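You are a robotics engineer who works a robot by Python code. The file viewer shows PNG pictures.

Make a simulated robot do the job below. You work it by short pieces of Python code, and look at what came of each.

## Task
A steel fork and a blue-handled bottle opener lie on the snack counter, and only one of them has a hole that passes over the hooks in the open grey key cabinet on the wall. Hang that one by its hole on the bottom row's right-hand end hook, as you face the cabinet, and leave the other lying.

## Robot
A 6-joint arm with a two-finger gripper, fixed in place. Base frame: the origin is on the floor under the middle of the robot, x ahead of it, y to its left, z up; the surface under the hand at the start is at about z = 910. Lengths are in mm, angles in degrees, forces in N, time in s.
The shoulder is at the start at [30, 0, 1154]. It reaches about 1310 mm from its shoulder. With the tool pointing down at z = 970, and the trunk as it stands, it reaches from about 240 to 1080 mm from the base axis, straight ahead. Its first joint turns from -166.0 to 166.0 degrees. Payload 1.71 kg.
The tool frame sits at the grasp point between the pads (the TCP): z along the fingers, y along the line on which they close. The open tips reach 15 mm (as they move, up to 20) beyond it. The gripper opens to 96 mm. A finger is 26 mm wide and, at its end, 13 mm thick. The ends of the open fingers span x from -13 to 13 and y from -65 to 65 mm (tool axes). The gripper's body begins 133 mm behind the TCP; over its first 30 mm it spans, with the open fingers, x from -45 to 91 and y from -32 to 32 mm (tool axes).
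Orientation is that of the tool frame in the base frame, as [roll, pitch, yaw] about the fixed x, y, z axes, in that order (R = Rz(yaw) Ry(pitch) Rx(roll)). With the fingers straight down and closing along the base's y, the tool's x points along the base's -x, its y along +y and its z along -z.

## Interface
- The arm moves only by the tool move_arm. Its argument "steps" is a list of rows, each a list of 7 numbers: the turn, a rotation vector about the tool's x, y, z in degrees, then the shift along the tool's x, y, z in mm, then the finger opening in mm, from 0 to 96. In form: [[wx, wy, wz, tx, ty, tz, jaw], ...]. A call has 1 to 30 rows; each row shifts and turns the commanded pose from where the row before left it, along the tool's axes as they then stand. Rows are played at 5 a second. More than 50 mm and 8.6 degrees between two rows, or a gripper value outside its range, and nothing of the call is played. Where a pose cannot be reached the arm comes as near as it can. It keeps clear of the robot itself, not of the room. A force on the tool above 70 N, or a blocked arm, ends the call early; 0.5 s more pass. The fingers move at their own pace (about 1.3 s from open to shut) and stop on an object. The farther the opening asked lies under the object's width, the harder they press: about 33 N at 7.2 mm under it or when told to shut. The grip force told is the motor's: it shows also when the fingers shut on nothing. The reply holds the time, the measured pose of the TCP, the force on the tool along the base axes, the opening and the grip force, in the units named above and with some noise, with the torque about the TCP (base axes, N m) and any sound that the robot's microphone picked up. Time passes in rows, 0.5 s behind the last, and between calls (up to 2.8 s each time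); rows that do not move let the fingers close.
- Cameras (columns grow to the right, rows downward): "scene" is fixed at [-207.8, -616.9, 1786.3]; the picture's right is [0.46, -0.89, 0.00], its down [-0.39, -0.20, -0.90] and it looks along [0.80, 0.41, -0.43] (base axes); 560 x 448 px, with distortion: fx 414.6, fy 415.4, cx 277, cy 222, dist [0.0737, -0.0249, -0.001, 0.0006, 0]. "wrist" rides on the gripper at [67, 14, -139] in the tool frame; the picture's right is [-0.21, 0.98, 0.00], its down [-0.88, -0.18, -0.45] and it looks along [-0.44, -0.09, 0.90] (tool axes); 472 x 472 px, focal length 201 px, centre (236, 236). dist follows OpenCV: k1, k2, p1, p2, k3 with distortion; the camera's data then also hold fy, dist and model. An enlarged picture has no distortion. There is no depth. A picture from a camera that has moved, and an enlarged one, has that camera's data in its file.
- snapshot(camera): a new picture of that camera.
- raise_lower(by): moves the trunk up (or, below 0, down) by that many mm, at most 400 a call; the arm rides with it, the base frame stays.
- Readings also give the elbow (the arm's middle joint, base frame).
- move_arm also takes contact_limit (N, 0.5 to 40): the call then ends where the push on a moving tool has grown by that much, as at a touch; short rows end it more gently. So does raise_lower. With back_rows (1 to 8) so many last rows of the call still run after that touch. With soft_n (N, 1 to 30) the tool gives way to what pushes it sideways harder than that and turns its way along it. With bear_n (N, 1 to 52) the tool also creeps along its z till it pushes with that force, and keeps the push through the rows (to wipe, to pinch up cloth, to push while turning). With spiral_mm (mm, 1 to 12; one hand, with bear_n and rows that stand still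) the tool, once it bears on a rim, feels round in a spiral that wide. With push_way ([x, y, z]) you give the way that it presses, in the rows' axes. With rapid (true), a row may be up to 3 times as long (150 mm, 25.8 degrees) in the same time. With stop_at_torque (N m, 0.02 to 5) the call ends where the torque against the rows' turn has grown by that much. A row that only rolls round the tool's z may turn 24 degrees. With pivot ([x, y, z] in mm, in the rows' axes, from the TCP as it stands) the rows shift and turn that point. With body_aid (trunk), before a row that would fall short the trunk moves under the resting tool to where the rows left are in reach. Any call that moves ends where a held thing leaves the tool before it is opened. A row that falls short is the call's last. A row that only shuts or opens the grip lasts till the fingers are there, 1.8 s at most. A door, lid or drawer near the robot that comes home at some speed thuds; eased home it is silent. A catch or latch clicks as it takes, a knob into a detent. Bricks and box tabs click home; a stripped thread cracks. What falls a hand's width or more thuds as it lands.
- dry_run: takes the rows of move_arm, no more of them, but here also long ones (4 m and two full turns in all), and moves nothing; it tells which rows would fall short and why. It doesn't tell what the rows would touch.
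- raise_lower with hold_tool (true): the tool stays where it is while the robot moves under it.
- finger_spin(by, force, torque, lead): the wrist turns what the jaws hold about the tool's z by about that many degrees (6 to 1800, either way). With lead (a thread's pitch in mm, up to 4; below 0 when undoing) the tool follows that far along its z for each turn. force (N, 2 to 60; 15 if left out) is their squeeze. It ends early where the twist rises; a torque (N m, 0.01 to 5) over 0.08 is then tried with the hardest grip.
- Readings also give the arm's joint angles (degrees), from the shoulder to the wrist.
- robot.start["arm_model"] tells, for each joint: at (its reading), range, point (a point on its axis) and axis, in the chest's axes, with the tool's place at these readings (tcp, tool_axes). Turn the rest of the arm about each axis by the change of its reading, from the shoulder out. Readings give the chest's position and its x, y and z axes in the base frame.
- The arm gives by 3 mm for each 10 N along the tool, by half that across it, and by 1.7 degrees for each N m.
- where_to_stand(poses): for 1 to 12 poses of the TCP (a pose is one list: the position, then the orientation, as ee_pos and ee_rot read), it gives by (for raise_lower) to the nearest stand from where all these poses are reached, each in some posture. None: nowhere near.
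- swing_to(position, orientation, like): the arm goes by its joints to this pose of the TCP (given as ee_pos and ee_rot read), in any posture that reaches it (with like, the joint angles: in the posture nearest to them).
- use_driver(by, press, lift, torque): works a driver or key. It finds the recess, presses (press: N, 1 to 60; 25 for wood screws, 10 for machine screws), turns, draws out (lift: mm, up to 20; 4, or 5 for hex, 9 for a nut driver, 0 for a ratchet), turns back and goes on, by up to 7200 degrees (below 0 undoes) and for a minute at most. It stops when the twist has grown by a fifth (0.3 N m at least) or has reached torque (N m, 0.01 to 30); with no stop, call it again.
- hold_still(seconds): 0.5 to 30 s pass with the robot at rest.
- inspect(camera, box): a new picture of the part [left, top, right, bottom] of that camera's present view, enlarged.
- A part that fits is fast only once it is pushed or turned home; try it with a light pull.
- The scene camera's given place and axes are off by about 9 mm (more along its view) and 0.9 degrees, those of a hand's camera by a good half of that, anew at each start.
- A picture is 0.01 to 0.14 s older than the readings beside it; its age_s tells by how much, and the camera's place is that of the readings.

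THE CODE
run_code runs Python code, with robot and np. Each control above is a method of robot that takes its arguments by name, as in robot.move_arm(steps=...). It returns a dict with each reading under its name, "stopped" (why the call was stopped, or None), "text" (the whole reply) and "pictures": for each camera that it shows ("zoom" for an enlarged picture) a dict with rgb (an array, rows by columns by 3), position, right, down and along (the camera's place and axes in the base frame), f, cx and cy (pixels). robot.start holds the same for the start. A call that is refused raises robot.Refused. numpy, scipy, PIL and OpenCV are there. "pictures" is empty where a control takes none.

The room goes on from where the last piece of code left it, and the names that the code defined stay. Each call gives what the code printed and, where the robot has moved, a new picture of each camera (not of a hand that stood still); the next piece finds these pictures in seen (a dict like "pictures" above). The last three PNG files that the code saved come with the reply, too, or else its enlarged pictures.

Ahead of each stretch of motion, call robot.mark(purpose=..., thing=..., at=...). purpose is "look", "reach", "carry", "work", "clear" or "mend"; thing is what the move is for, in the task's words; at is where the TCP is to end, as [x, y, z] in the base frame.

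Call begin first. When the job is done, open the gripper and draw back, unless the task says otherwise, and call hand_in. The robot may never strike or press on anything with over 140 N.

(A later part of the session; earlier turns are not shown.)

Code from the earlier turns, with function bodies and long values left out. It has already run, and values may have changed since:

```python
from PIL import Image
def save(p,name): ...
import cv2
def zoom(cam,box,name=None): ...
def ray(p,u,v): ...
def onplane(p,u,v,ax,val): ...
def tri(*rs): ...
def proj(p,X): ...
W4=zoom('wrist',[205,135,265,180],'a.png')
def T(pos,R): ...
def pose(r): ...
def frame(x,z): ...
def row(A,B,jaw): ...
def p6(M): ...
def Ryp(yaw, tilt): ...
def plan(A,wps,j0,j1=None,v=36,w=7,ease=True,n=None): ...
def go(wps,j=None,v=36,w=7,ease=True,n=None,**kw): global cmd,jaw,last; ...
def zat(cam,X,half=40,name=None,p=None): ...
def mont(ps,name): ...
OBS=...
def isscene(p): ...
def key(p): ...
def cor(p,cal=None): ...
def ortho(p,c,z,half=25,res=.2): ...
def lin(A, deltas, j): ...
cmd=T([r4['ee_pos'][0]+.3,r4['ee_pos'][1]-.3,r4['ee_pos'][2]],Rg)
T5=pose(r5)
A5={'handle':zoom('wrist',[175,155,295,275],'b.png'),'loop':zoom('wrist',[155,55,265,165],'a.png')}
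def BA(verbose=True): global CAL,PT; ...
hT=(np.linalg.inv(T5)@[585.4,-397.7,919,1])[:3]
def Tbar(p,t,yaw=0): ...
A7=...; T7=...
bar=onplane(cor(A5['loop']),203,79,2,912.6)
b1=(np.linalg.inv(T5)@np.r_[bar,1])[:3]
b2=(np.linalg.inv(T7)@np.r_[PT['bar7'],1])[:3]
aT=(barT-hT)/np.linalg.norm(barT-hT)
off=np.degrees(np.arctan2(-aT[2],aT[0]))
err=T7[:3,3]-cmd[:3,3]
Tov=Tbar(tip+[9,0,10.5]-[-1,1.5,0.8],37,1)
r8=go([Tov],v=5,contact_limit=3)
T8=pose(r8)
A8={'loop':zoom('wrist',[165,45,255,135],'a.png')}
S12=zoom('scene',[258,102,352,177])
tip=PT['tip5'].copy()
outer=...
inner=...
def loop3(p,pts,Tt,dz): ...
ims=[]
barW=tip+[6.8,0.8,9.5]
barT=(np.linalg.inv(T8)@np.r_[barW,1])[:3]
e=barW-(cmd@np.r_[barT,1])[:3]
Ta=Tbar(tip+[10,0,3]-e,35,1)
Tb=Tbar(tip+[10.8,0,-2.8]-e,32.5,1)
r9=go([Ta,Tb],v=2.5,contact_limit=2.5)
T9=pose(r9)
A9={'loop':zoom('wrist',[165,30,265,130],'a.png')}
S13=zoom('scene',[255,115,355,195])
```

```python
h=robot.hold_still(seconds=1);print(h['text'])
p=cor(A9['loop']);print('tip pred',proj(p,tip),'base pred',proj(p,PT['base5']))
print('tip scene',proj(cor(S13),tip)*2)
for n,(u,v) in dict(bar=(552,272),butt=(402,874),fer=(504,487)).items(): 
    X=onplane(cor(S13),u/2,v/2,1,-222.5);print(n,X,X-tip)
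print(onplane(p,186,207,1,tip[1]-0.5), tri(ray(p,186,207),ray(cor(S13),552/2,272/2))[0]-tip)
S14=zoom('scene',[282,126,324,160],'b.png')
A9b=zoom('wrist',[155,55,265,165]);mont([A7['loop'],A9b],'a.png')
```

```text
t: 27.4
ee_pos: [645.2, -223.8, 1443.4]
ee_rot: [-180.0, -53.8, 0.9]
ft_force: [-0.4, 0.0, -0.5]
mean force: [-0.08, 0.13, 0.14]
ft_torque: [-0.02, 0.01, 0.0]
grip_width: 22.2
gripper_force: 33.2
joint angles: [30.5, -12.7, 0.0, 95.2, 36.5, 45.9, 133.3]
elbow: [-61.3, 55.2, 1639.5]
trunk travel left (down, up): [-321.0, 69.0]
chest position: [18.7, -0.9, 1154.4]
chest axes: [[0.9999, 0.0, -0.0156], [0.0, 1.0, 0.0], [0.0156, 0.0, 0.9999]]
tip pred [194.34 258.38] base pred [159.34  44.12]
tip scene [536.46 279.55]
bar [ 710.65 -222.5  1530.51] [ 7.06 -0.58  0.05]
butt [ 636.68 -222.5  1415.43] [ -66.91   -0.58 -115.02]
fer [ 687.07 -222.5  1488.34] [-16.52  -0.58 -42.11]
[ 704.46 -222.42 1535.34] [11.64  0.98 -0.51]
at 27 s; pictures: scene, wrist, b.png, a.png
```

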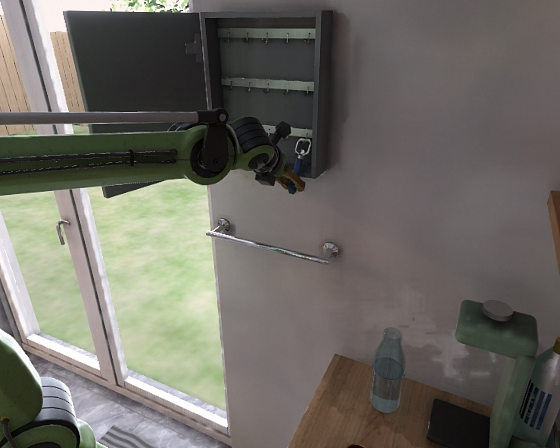

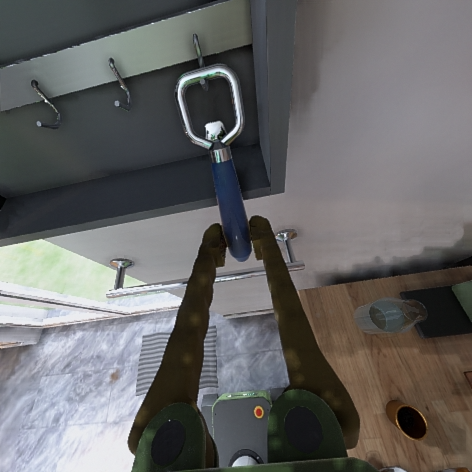

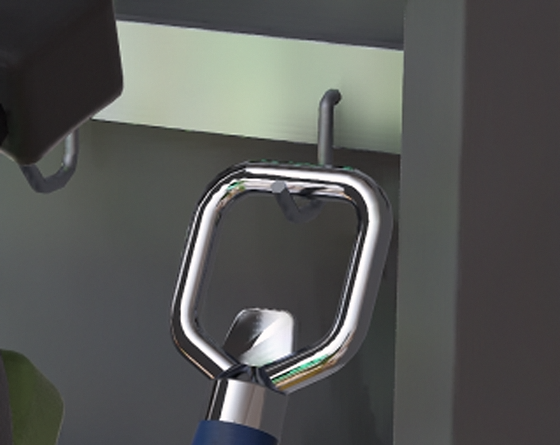

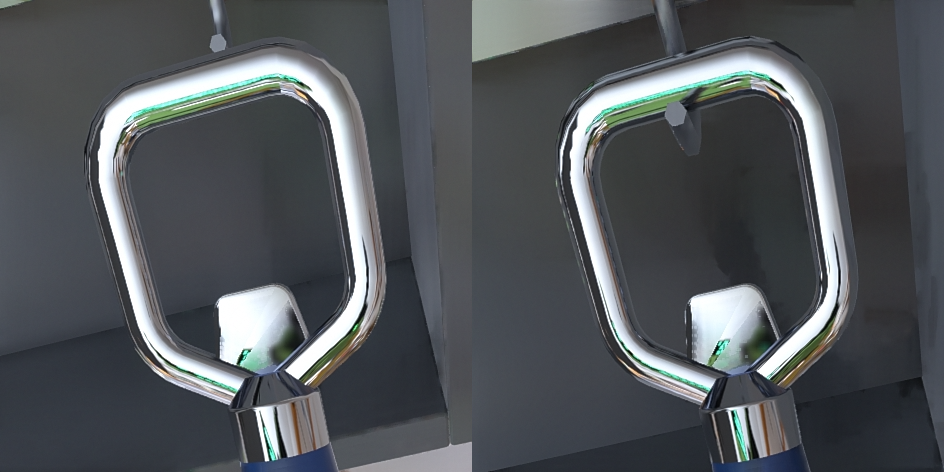

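```python
cmd=pose(h)
d=np.array([4.0,0.6,-2.8])
robot.mark(purpose='carry',thing='blue-handled bottle opener',at=(cmd[:3,3]+d).tolist())
r10=robot.move_arm(steps=lin(cmd,[d/5]*5+[[0,0,0]]*3,0),contact_limit=3);print(r10['text']);T10=pose(r10)
print('bar-tip',(T10@np.r_[barT,1])[:3]-tip)
S15=zoom('scene',[282,126,324,160],'b.png')
A10=zoom('wrist',[155,55,265,165]);mont([A9b,A10],'a.png')
S16=zoom('scene',[255,115,355,195]);Image.fromarray(S16['rgb']).resize((1120,890),Image.LANCZOS).save('c.png')
```

```text
t: 28.6
ee_pos: [647.1, -224.5, 1443.9]
ee_rot: [-179.9, -53.8, 1.0]
ft_force: [-0.9, 0.2, 0.2]
ft_torque: [0.03, -0.03, 0.04]
grip_width: 22.2
gripper_force: 33.2
joint angles: [30.4, -12.6, 0.0, 95.2, 36.5, 45.8, 133.3]
elbow: [-61.3, 55.2, 1639.5]
joints allow a turn about the tool's z of: [30.0, -300.0]
trunk travel left (down, up): [-321.0, 69.0]
chest position: [18.5, -0.9, 1154.4]
chest axes: [[0.9999, 0.0, -0.0154], [0.0, 1.0, 0.0], [0.0154, 0.0, 0.9999]]
stopped in row 3: the force on the tool changed by as much as was asked; the commanded pose now lies on the row's line, as far along as the tool got
bar-tip [11.36 -1.5   0.47]
at 29 s; pictures: scene, wrist, b.png, a.png, c.png
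```

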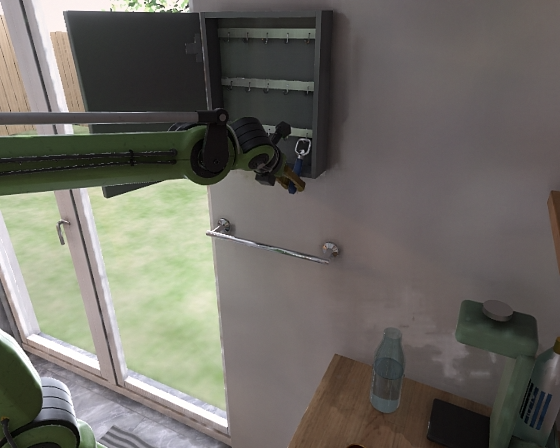

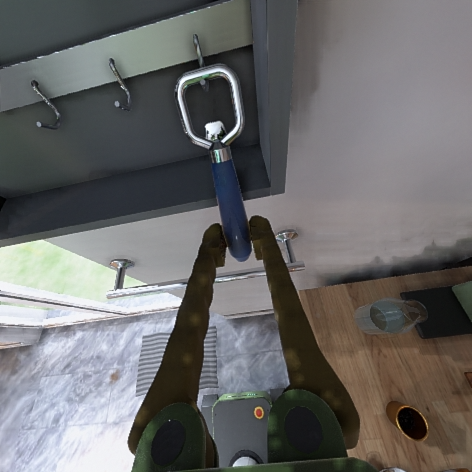

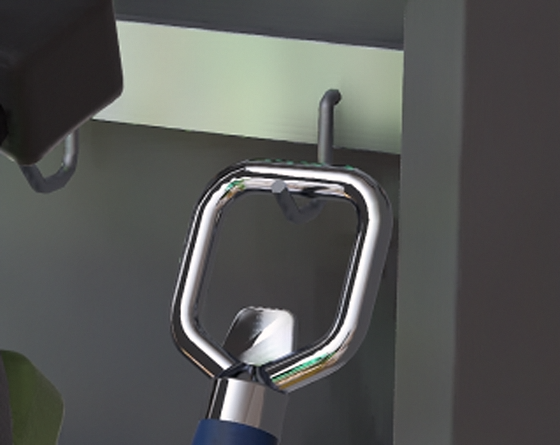

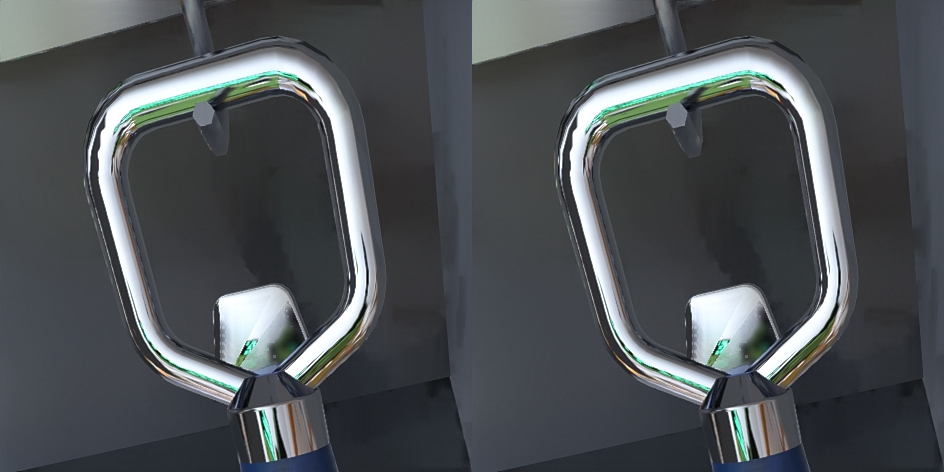

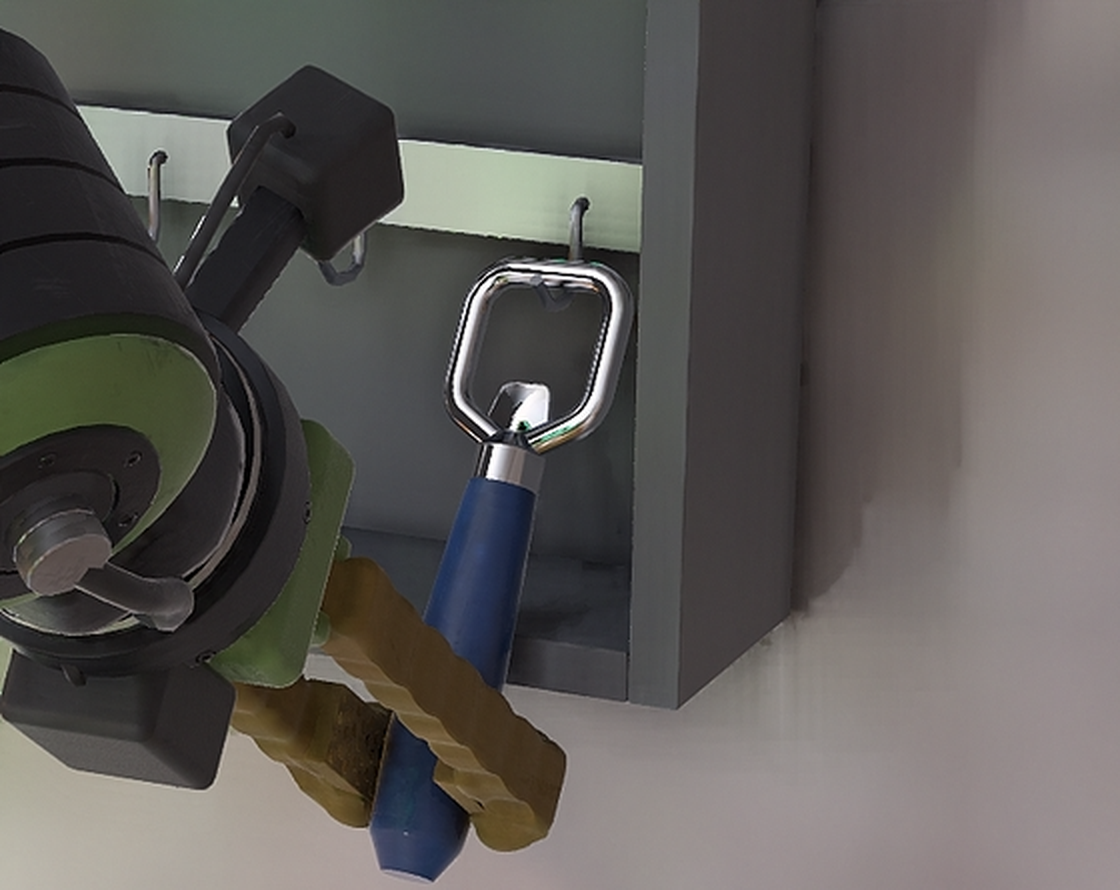

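```python
cmd=T10.copy()
Tback=T(cmd[:3,3]-cmd[:3,2]*120,cmd[:3,:3])
robot.mark(purpose='clear',thing='blue-handled bottle opener',at=Tback[:3,3].tolist())
r11=robot.move_arm(steps=[[0,0,0,0,0,0,j] for j in (20,24,28,34,42)]);print(r11['text']);jaw=42.
S17=zoom('scene',[282,126,324,160],'b.png')
A11=zoom('wrist',[155,55,265,165]);mont([A10,A11],'a.png')
S18=zoom('scene',[255,115,355,205],'c.png')
```

```text
t: 30.3
ee_pos: [648.0, -223.9, 1442.6]
ee_rot: [179.9, -53.7, 0.9]
ft_force: [-0.1, 0.2, -0.5]
mean force: [-0.04, 0.03, -0.13]
ft_torque: [-0.02, -0.02, 0.03]
grip_width: 41.7
gripper_force: 0.1
joint angles: [30.3, -12.6, 0.0, 95.2, 36.1, 45.8, 133.6]
elbow: [-61.3, 55.2, 1639.5]
joints allow a turn about the tool's z of: [30.0, -300.0]
trunk travel left (down, up): [-321.0, 69.0]
chest position: [18.6, -0.9, 1154.4]
chest axes: [[0.9999, 0.0, -0.0156], [0.0, 1.0, 0.0], [0.0156, 0.0, 0.9999]]
at 30 s; pictures: scene, wrist, b.png, a.png, c.png
```

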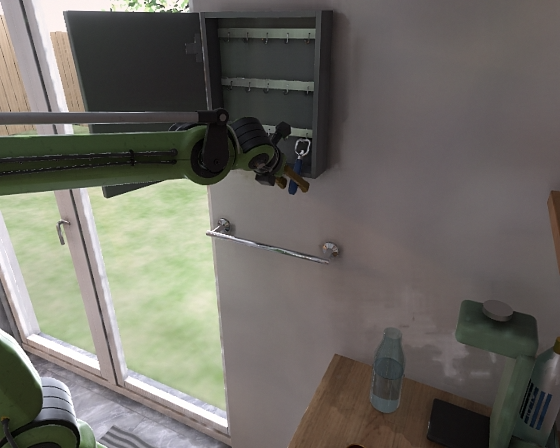

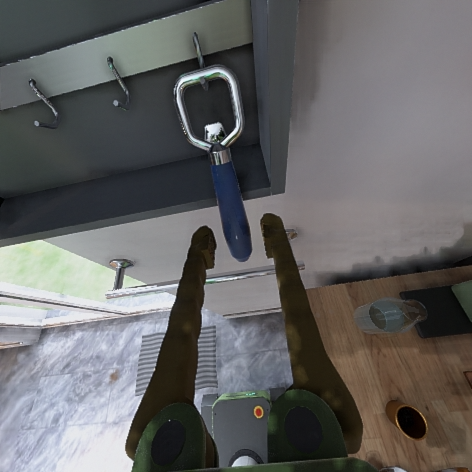

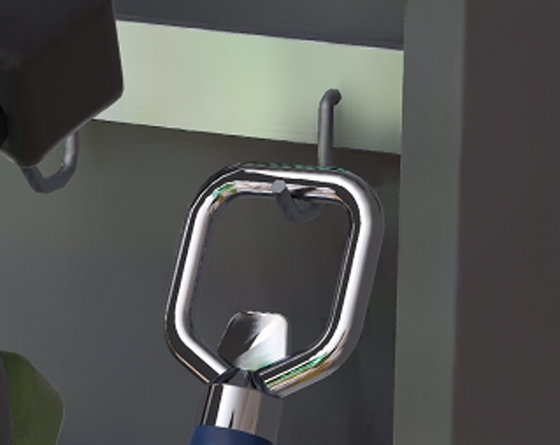

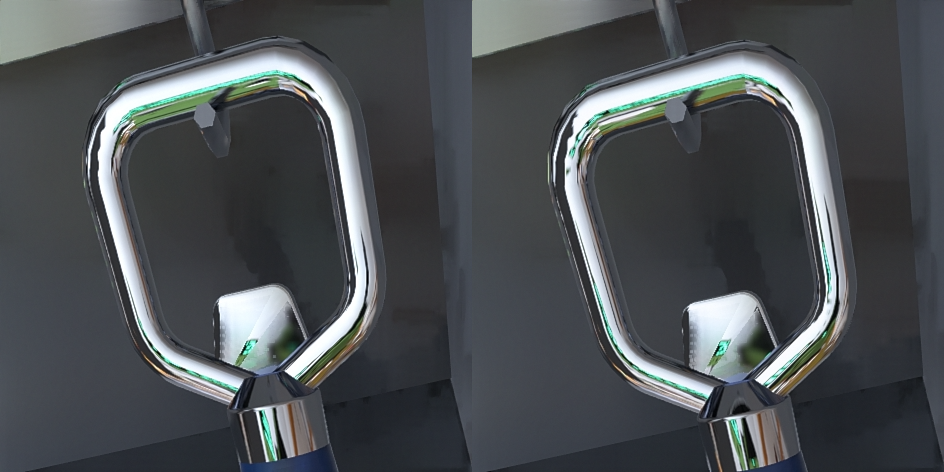

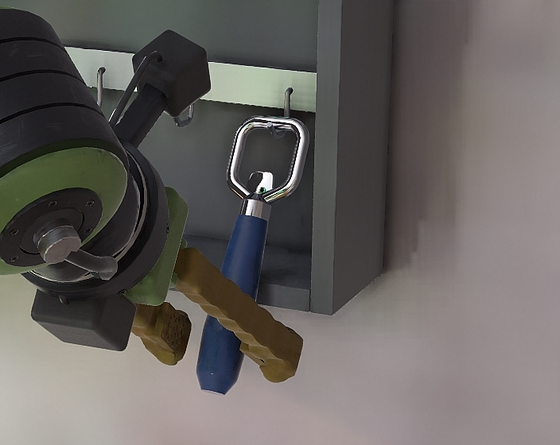

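```python
Tback=T(cmd[:3,3]-cmd[:3,2]*140,cmd[:3,:3])
robot.mark(purpose='clear',thing='blue-handled bottle opener',at=Tback[:3,3].tolist())
r12=go([Tback],j=96,v=22)
S19=zoom('scene',[282,126,324,160]);mont([S17,S19],'b.png')
S20=zoom('scene',[195,90,345,210],'c.png')
A12=zat('wrist',[690,-222,1490],60,'a.png')
```

```text
t: 32.6
ee_pos: [534.8, -226.4, 1525.3]
ee_rot: [179.9, -53.8, 0.9]
ft_force: [0.1, 0.5, 0.6]
ft_torque: [0.01, 0.0, 0.02]
grip_width: 95.9
gripper_force: 0.1
joint angles: [39.8, -23.3, 0.0, 81.6, 42.6, 51.8, 123.9]
elbow: [-122.2, 125.8, 1610.9]
joints allow a turn about the tool's z of: [40.0, -300.0]
trunk travel left (down, up): [-321.0, 69.0]
chest position: [18.6, -1.0, 1154.4]
chest axes: [[0.9999, 0.0, -0.0155], [0.0, 1.0, 0.0001], [0.0155, -0.0001, 0.9999]]
aim [ 534.15 -226.72 1526.58 -179.9   -53.8     1.  ]
at 33 s; pictures: scene, wrist, b.png, c.png, a.png
```

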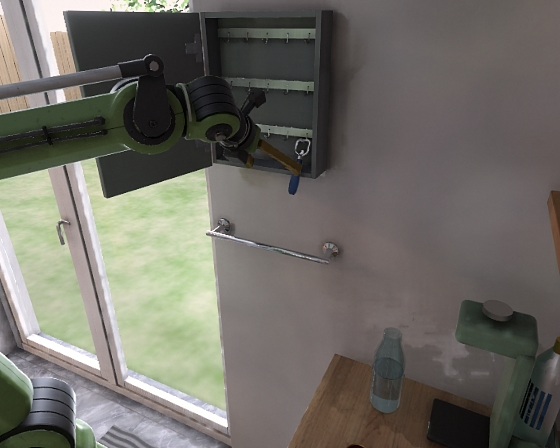

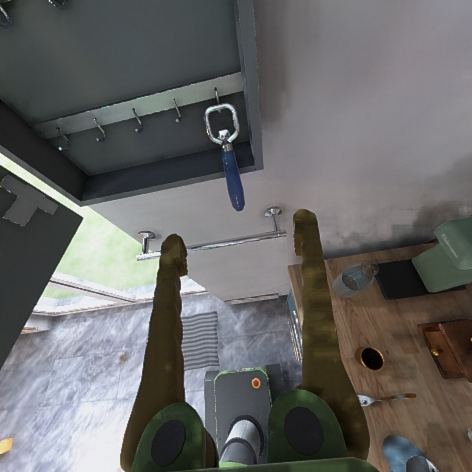

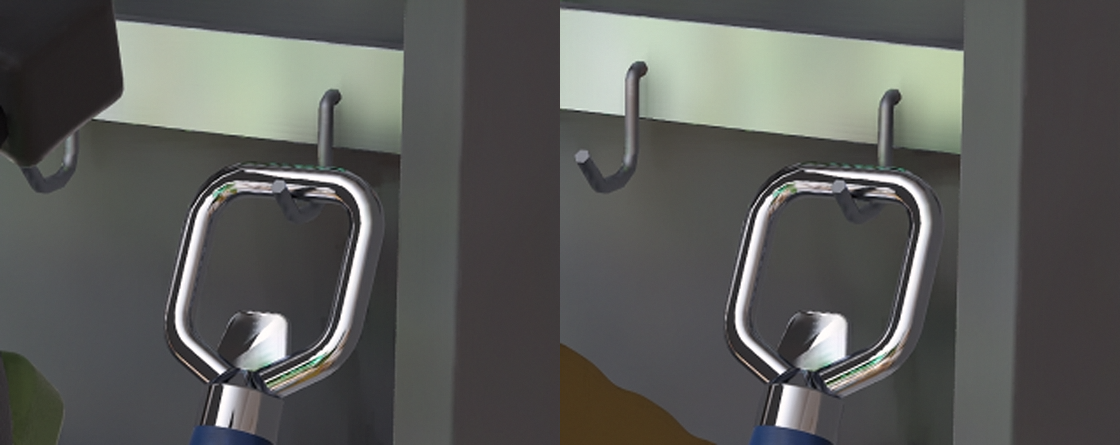

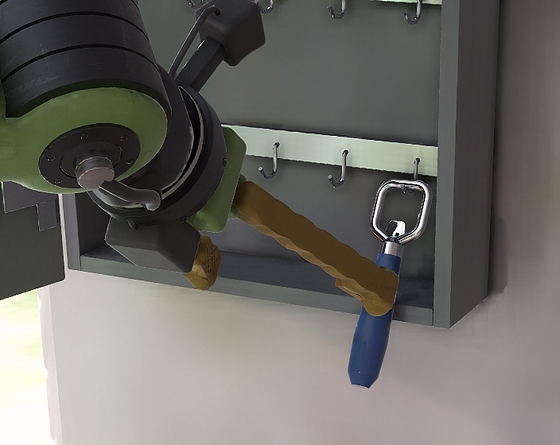

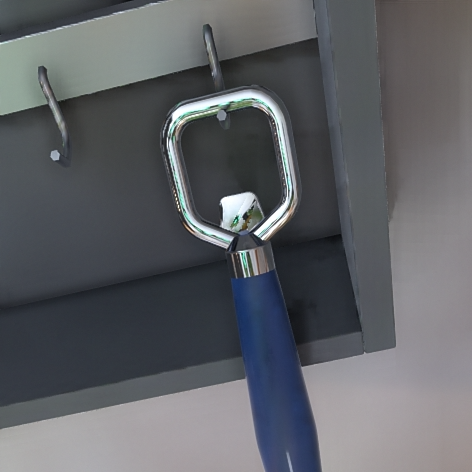

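```python
h=robot.hold_still(seconds=3);print(h['text'][:60],h['text'][-120:])
S21=zoom('scene',[282,126,324,160]);mont([S19,S21],'b.png')
def sh(a,b):
    f=lambda p:cv2.cvtColor(p['rgb'],cv2.COLOR_RGB2GRAY).astype('f4')
    m=cv2.matchTemplate(f(b)[225:445,145:405],f(a)[235:435,155:395],cv2.TM_CCOEFF_NORMED);return np.array(cv2.minMaxLoc(m)[3])-10
print(sh(S17,S19),sh(S19,S21))
F=zoom('wrist',[340,340,440,440],'a.png')
print('fork end at start',onplane(cor(W4),14,290,2,912),'now',onplane(cor(robot.snapshot(camera='wrist')['pictures']['wrist']),415,396,2,912))
```

```text
t: 35.6
ee_pos: [535.2, -226.2, 1525.6]
ee_rot: [179.9, -53.  69.0]
chest position: [18.6, -0.9, 1154.4]
chest axes: [[0.9999, 0.0, -0.0155], [0.0, 1.0, 0.0], [0.0155, 0.0, 0.9999]]
[0 0] [0 0]
fork end at start [ 283.03 -599.22  912.  ] now [ 282.63 -594.36  912.  ]
at 36 s; pictures: scene, wrist, b.png, a.png
```

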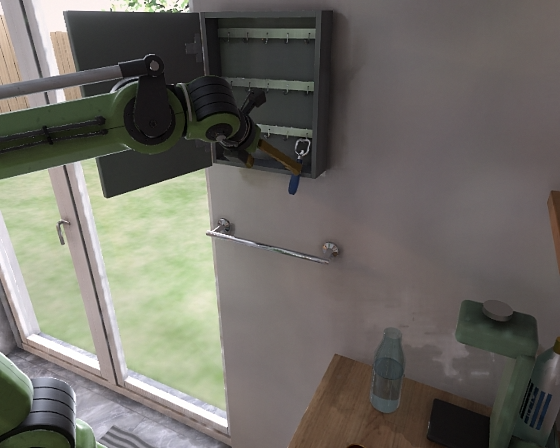

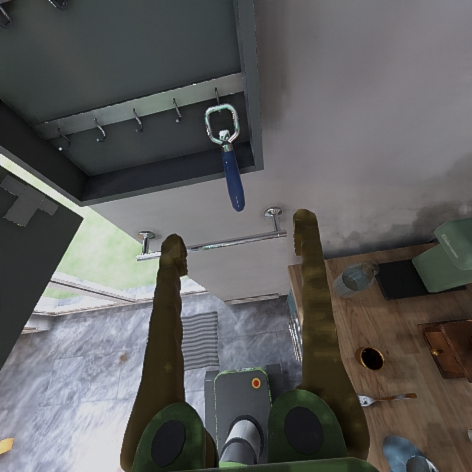

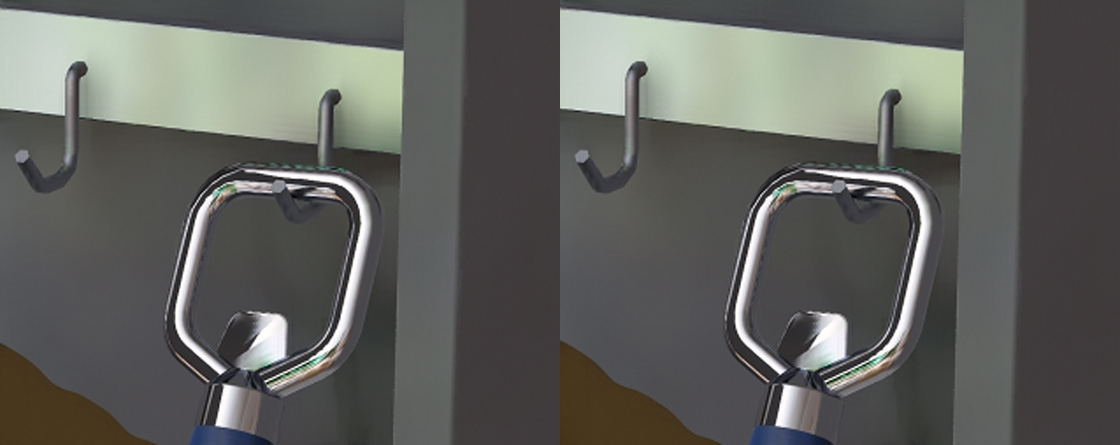

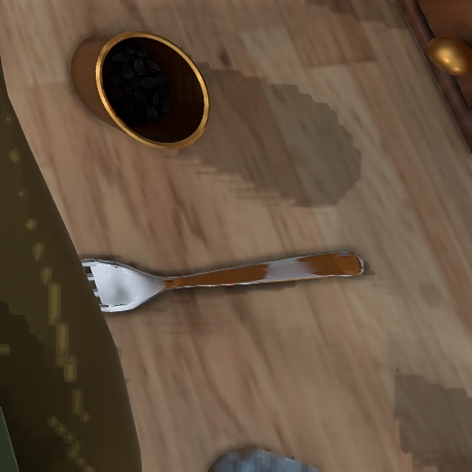

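Request:
hand_in()

```text
Handed in.
```

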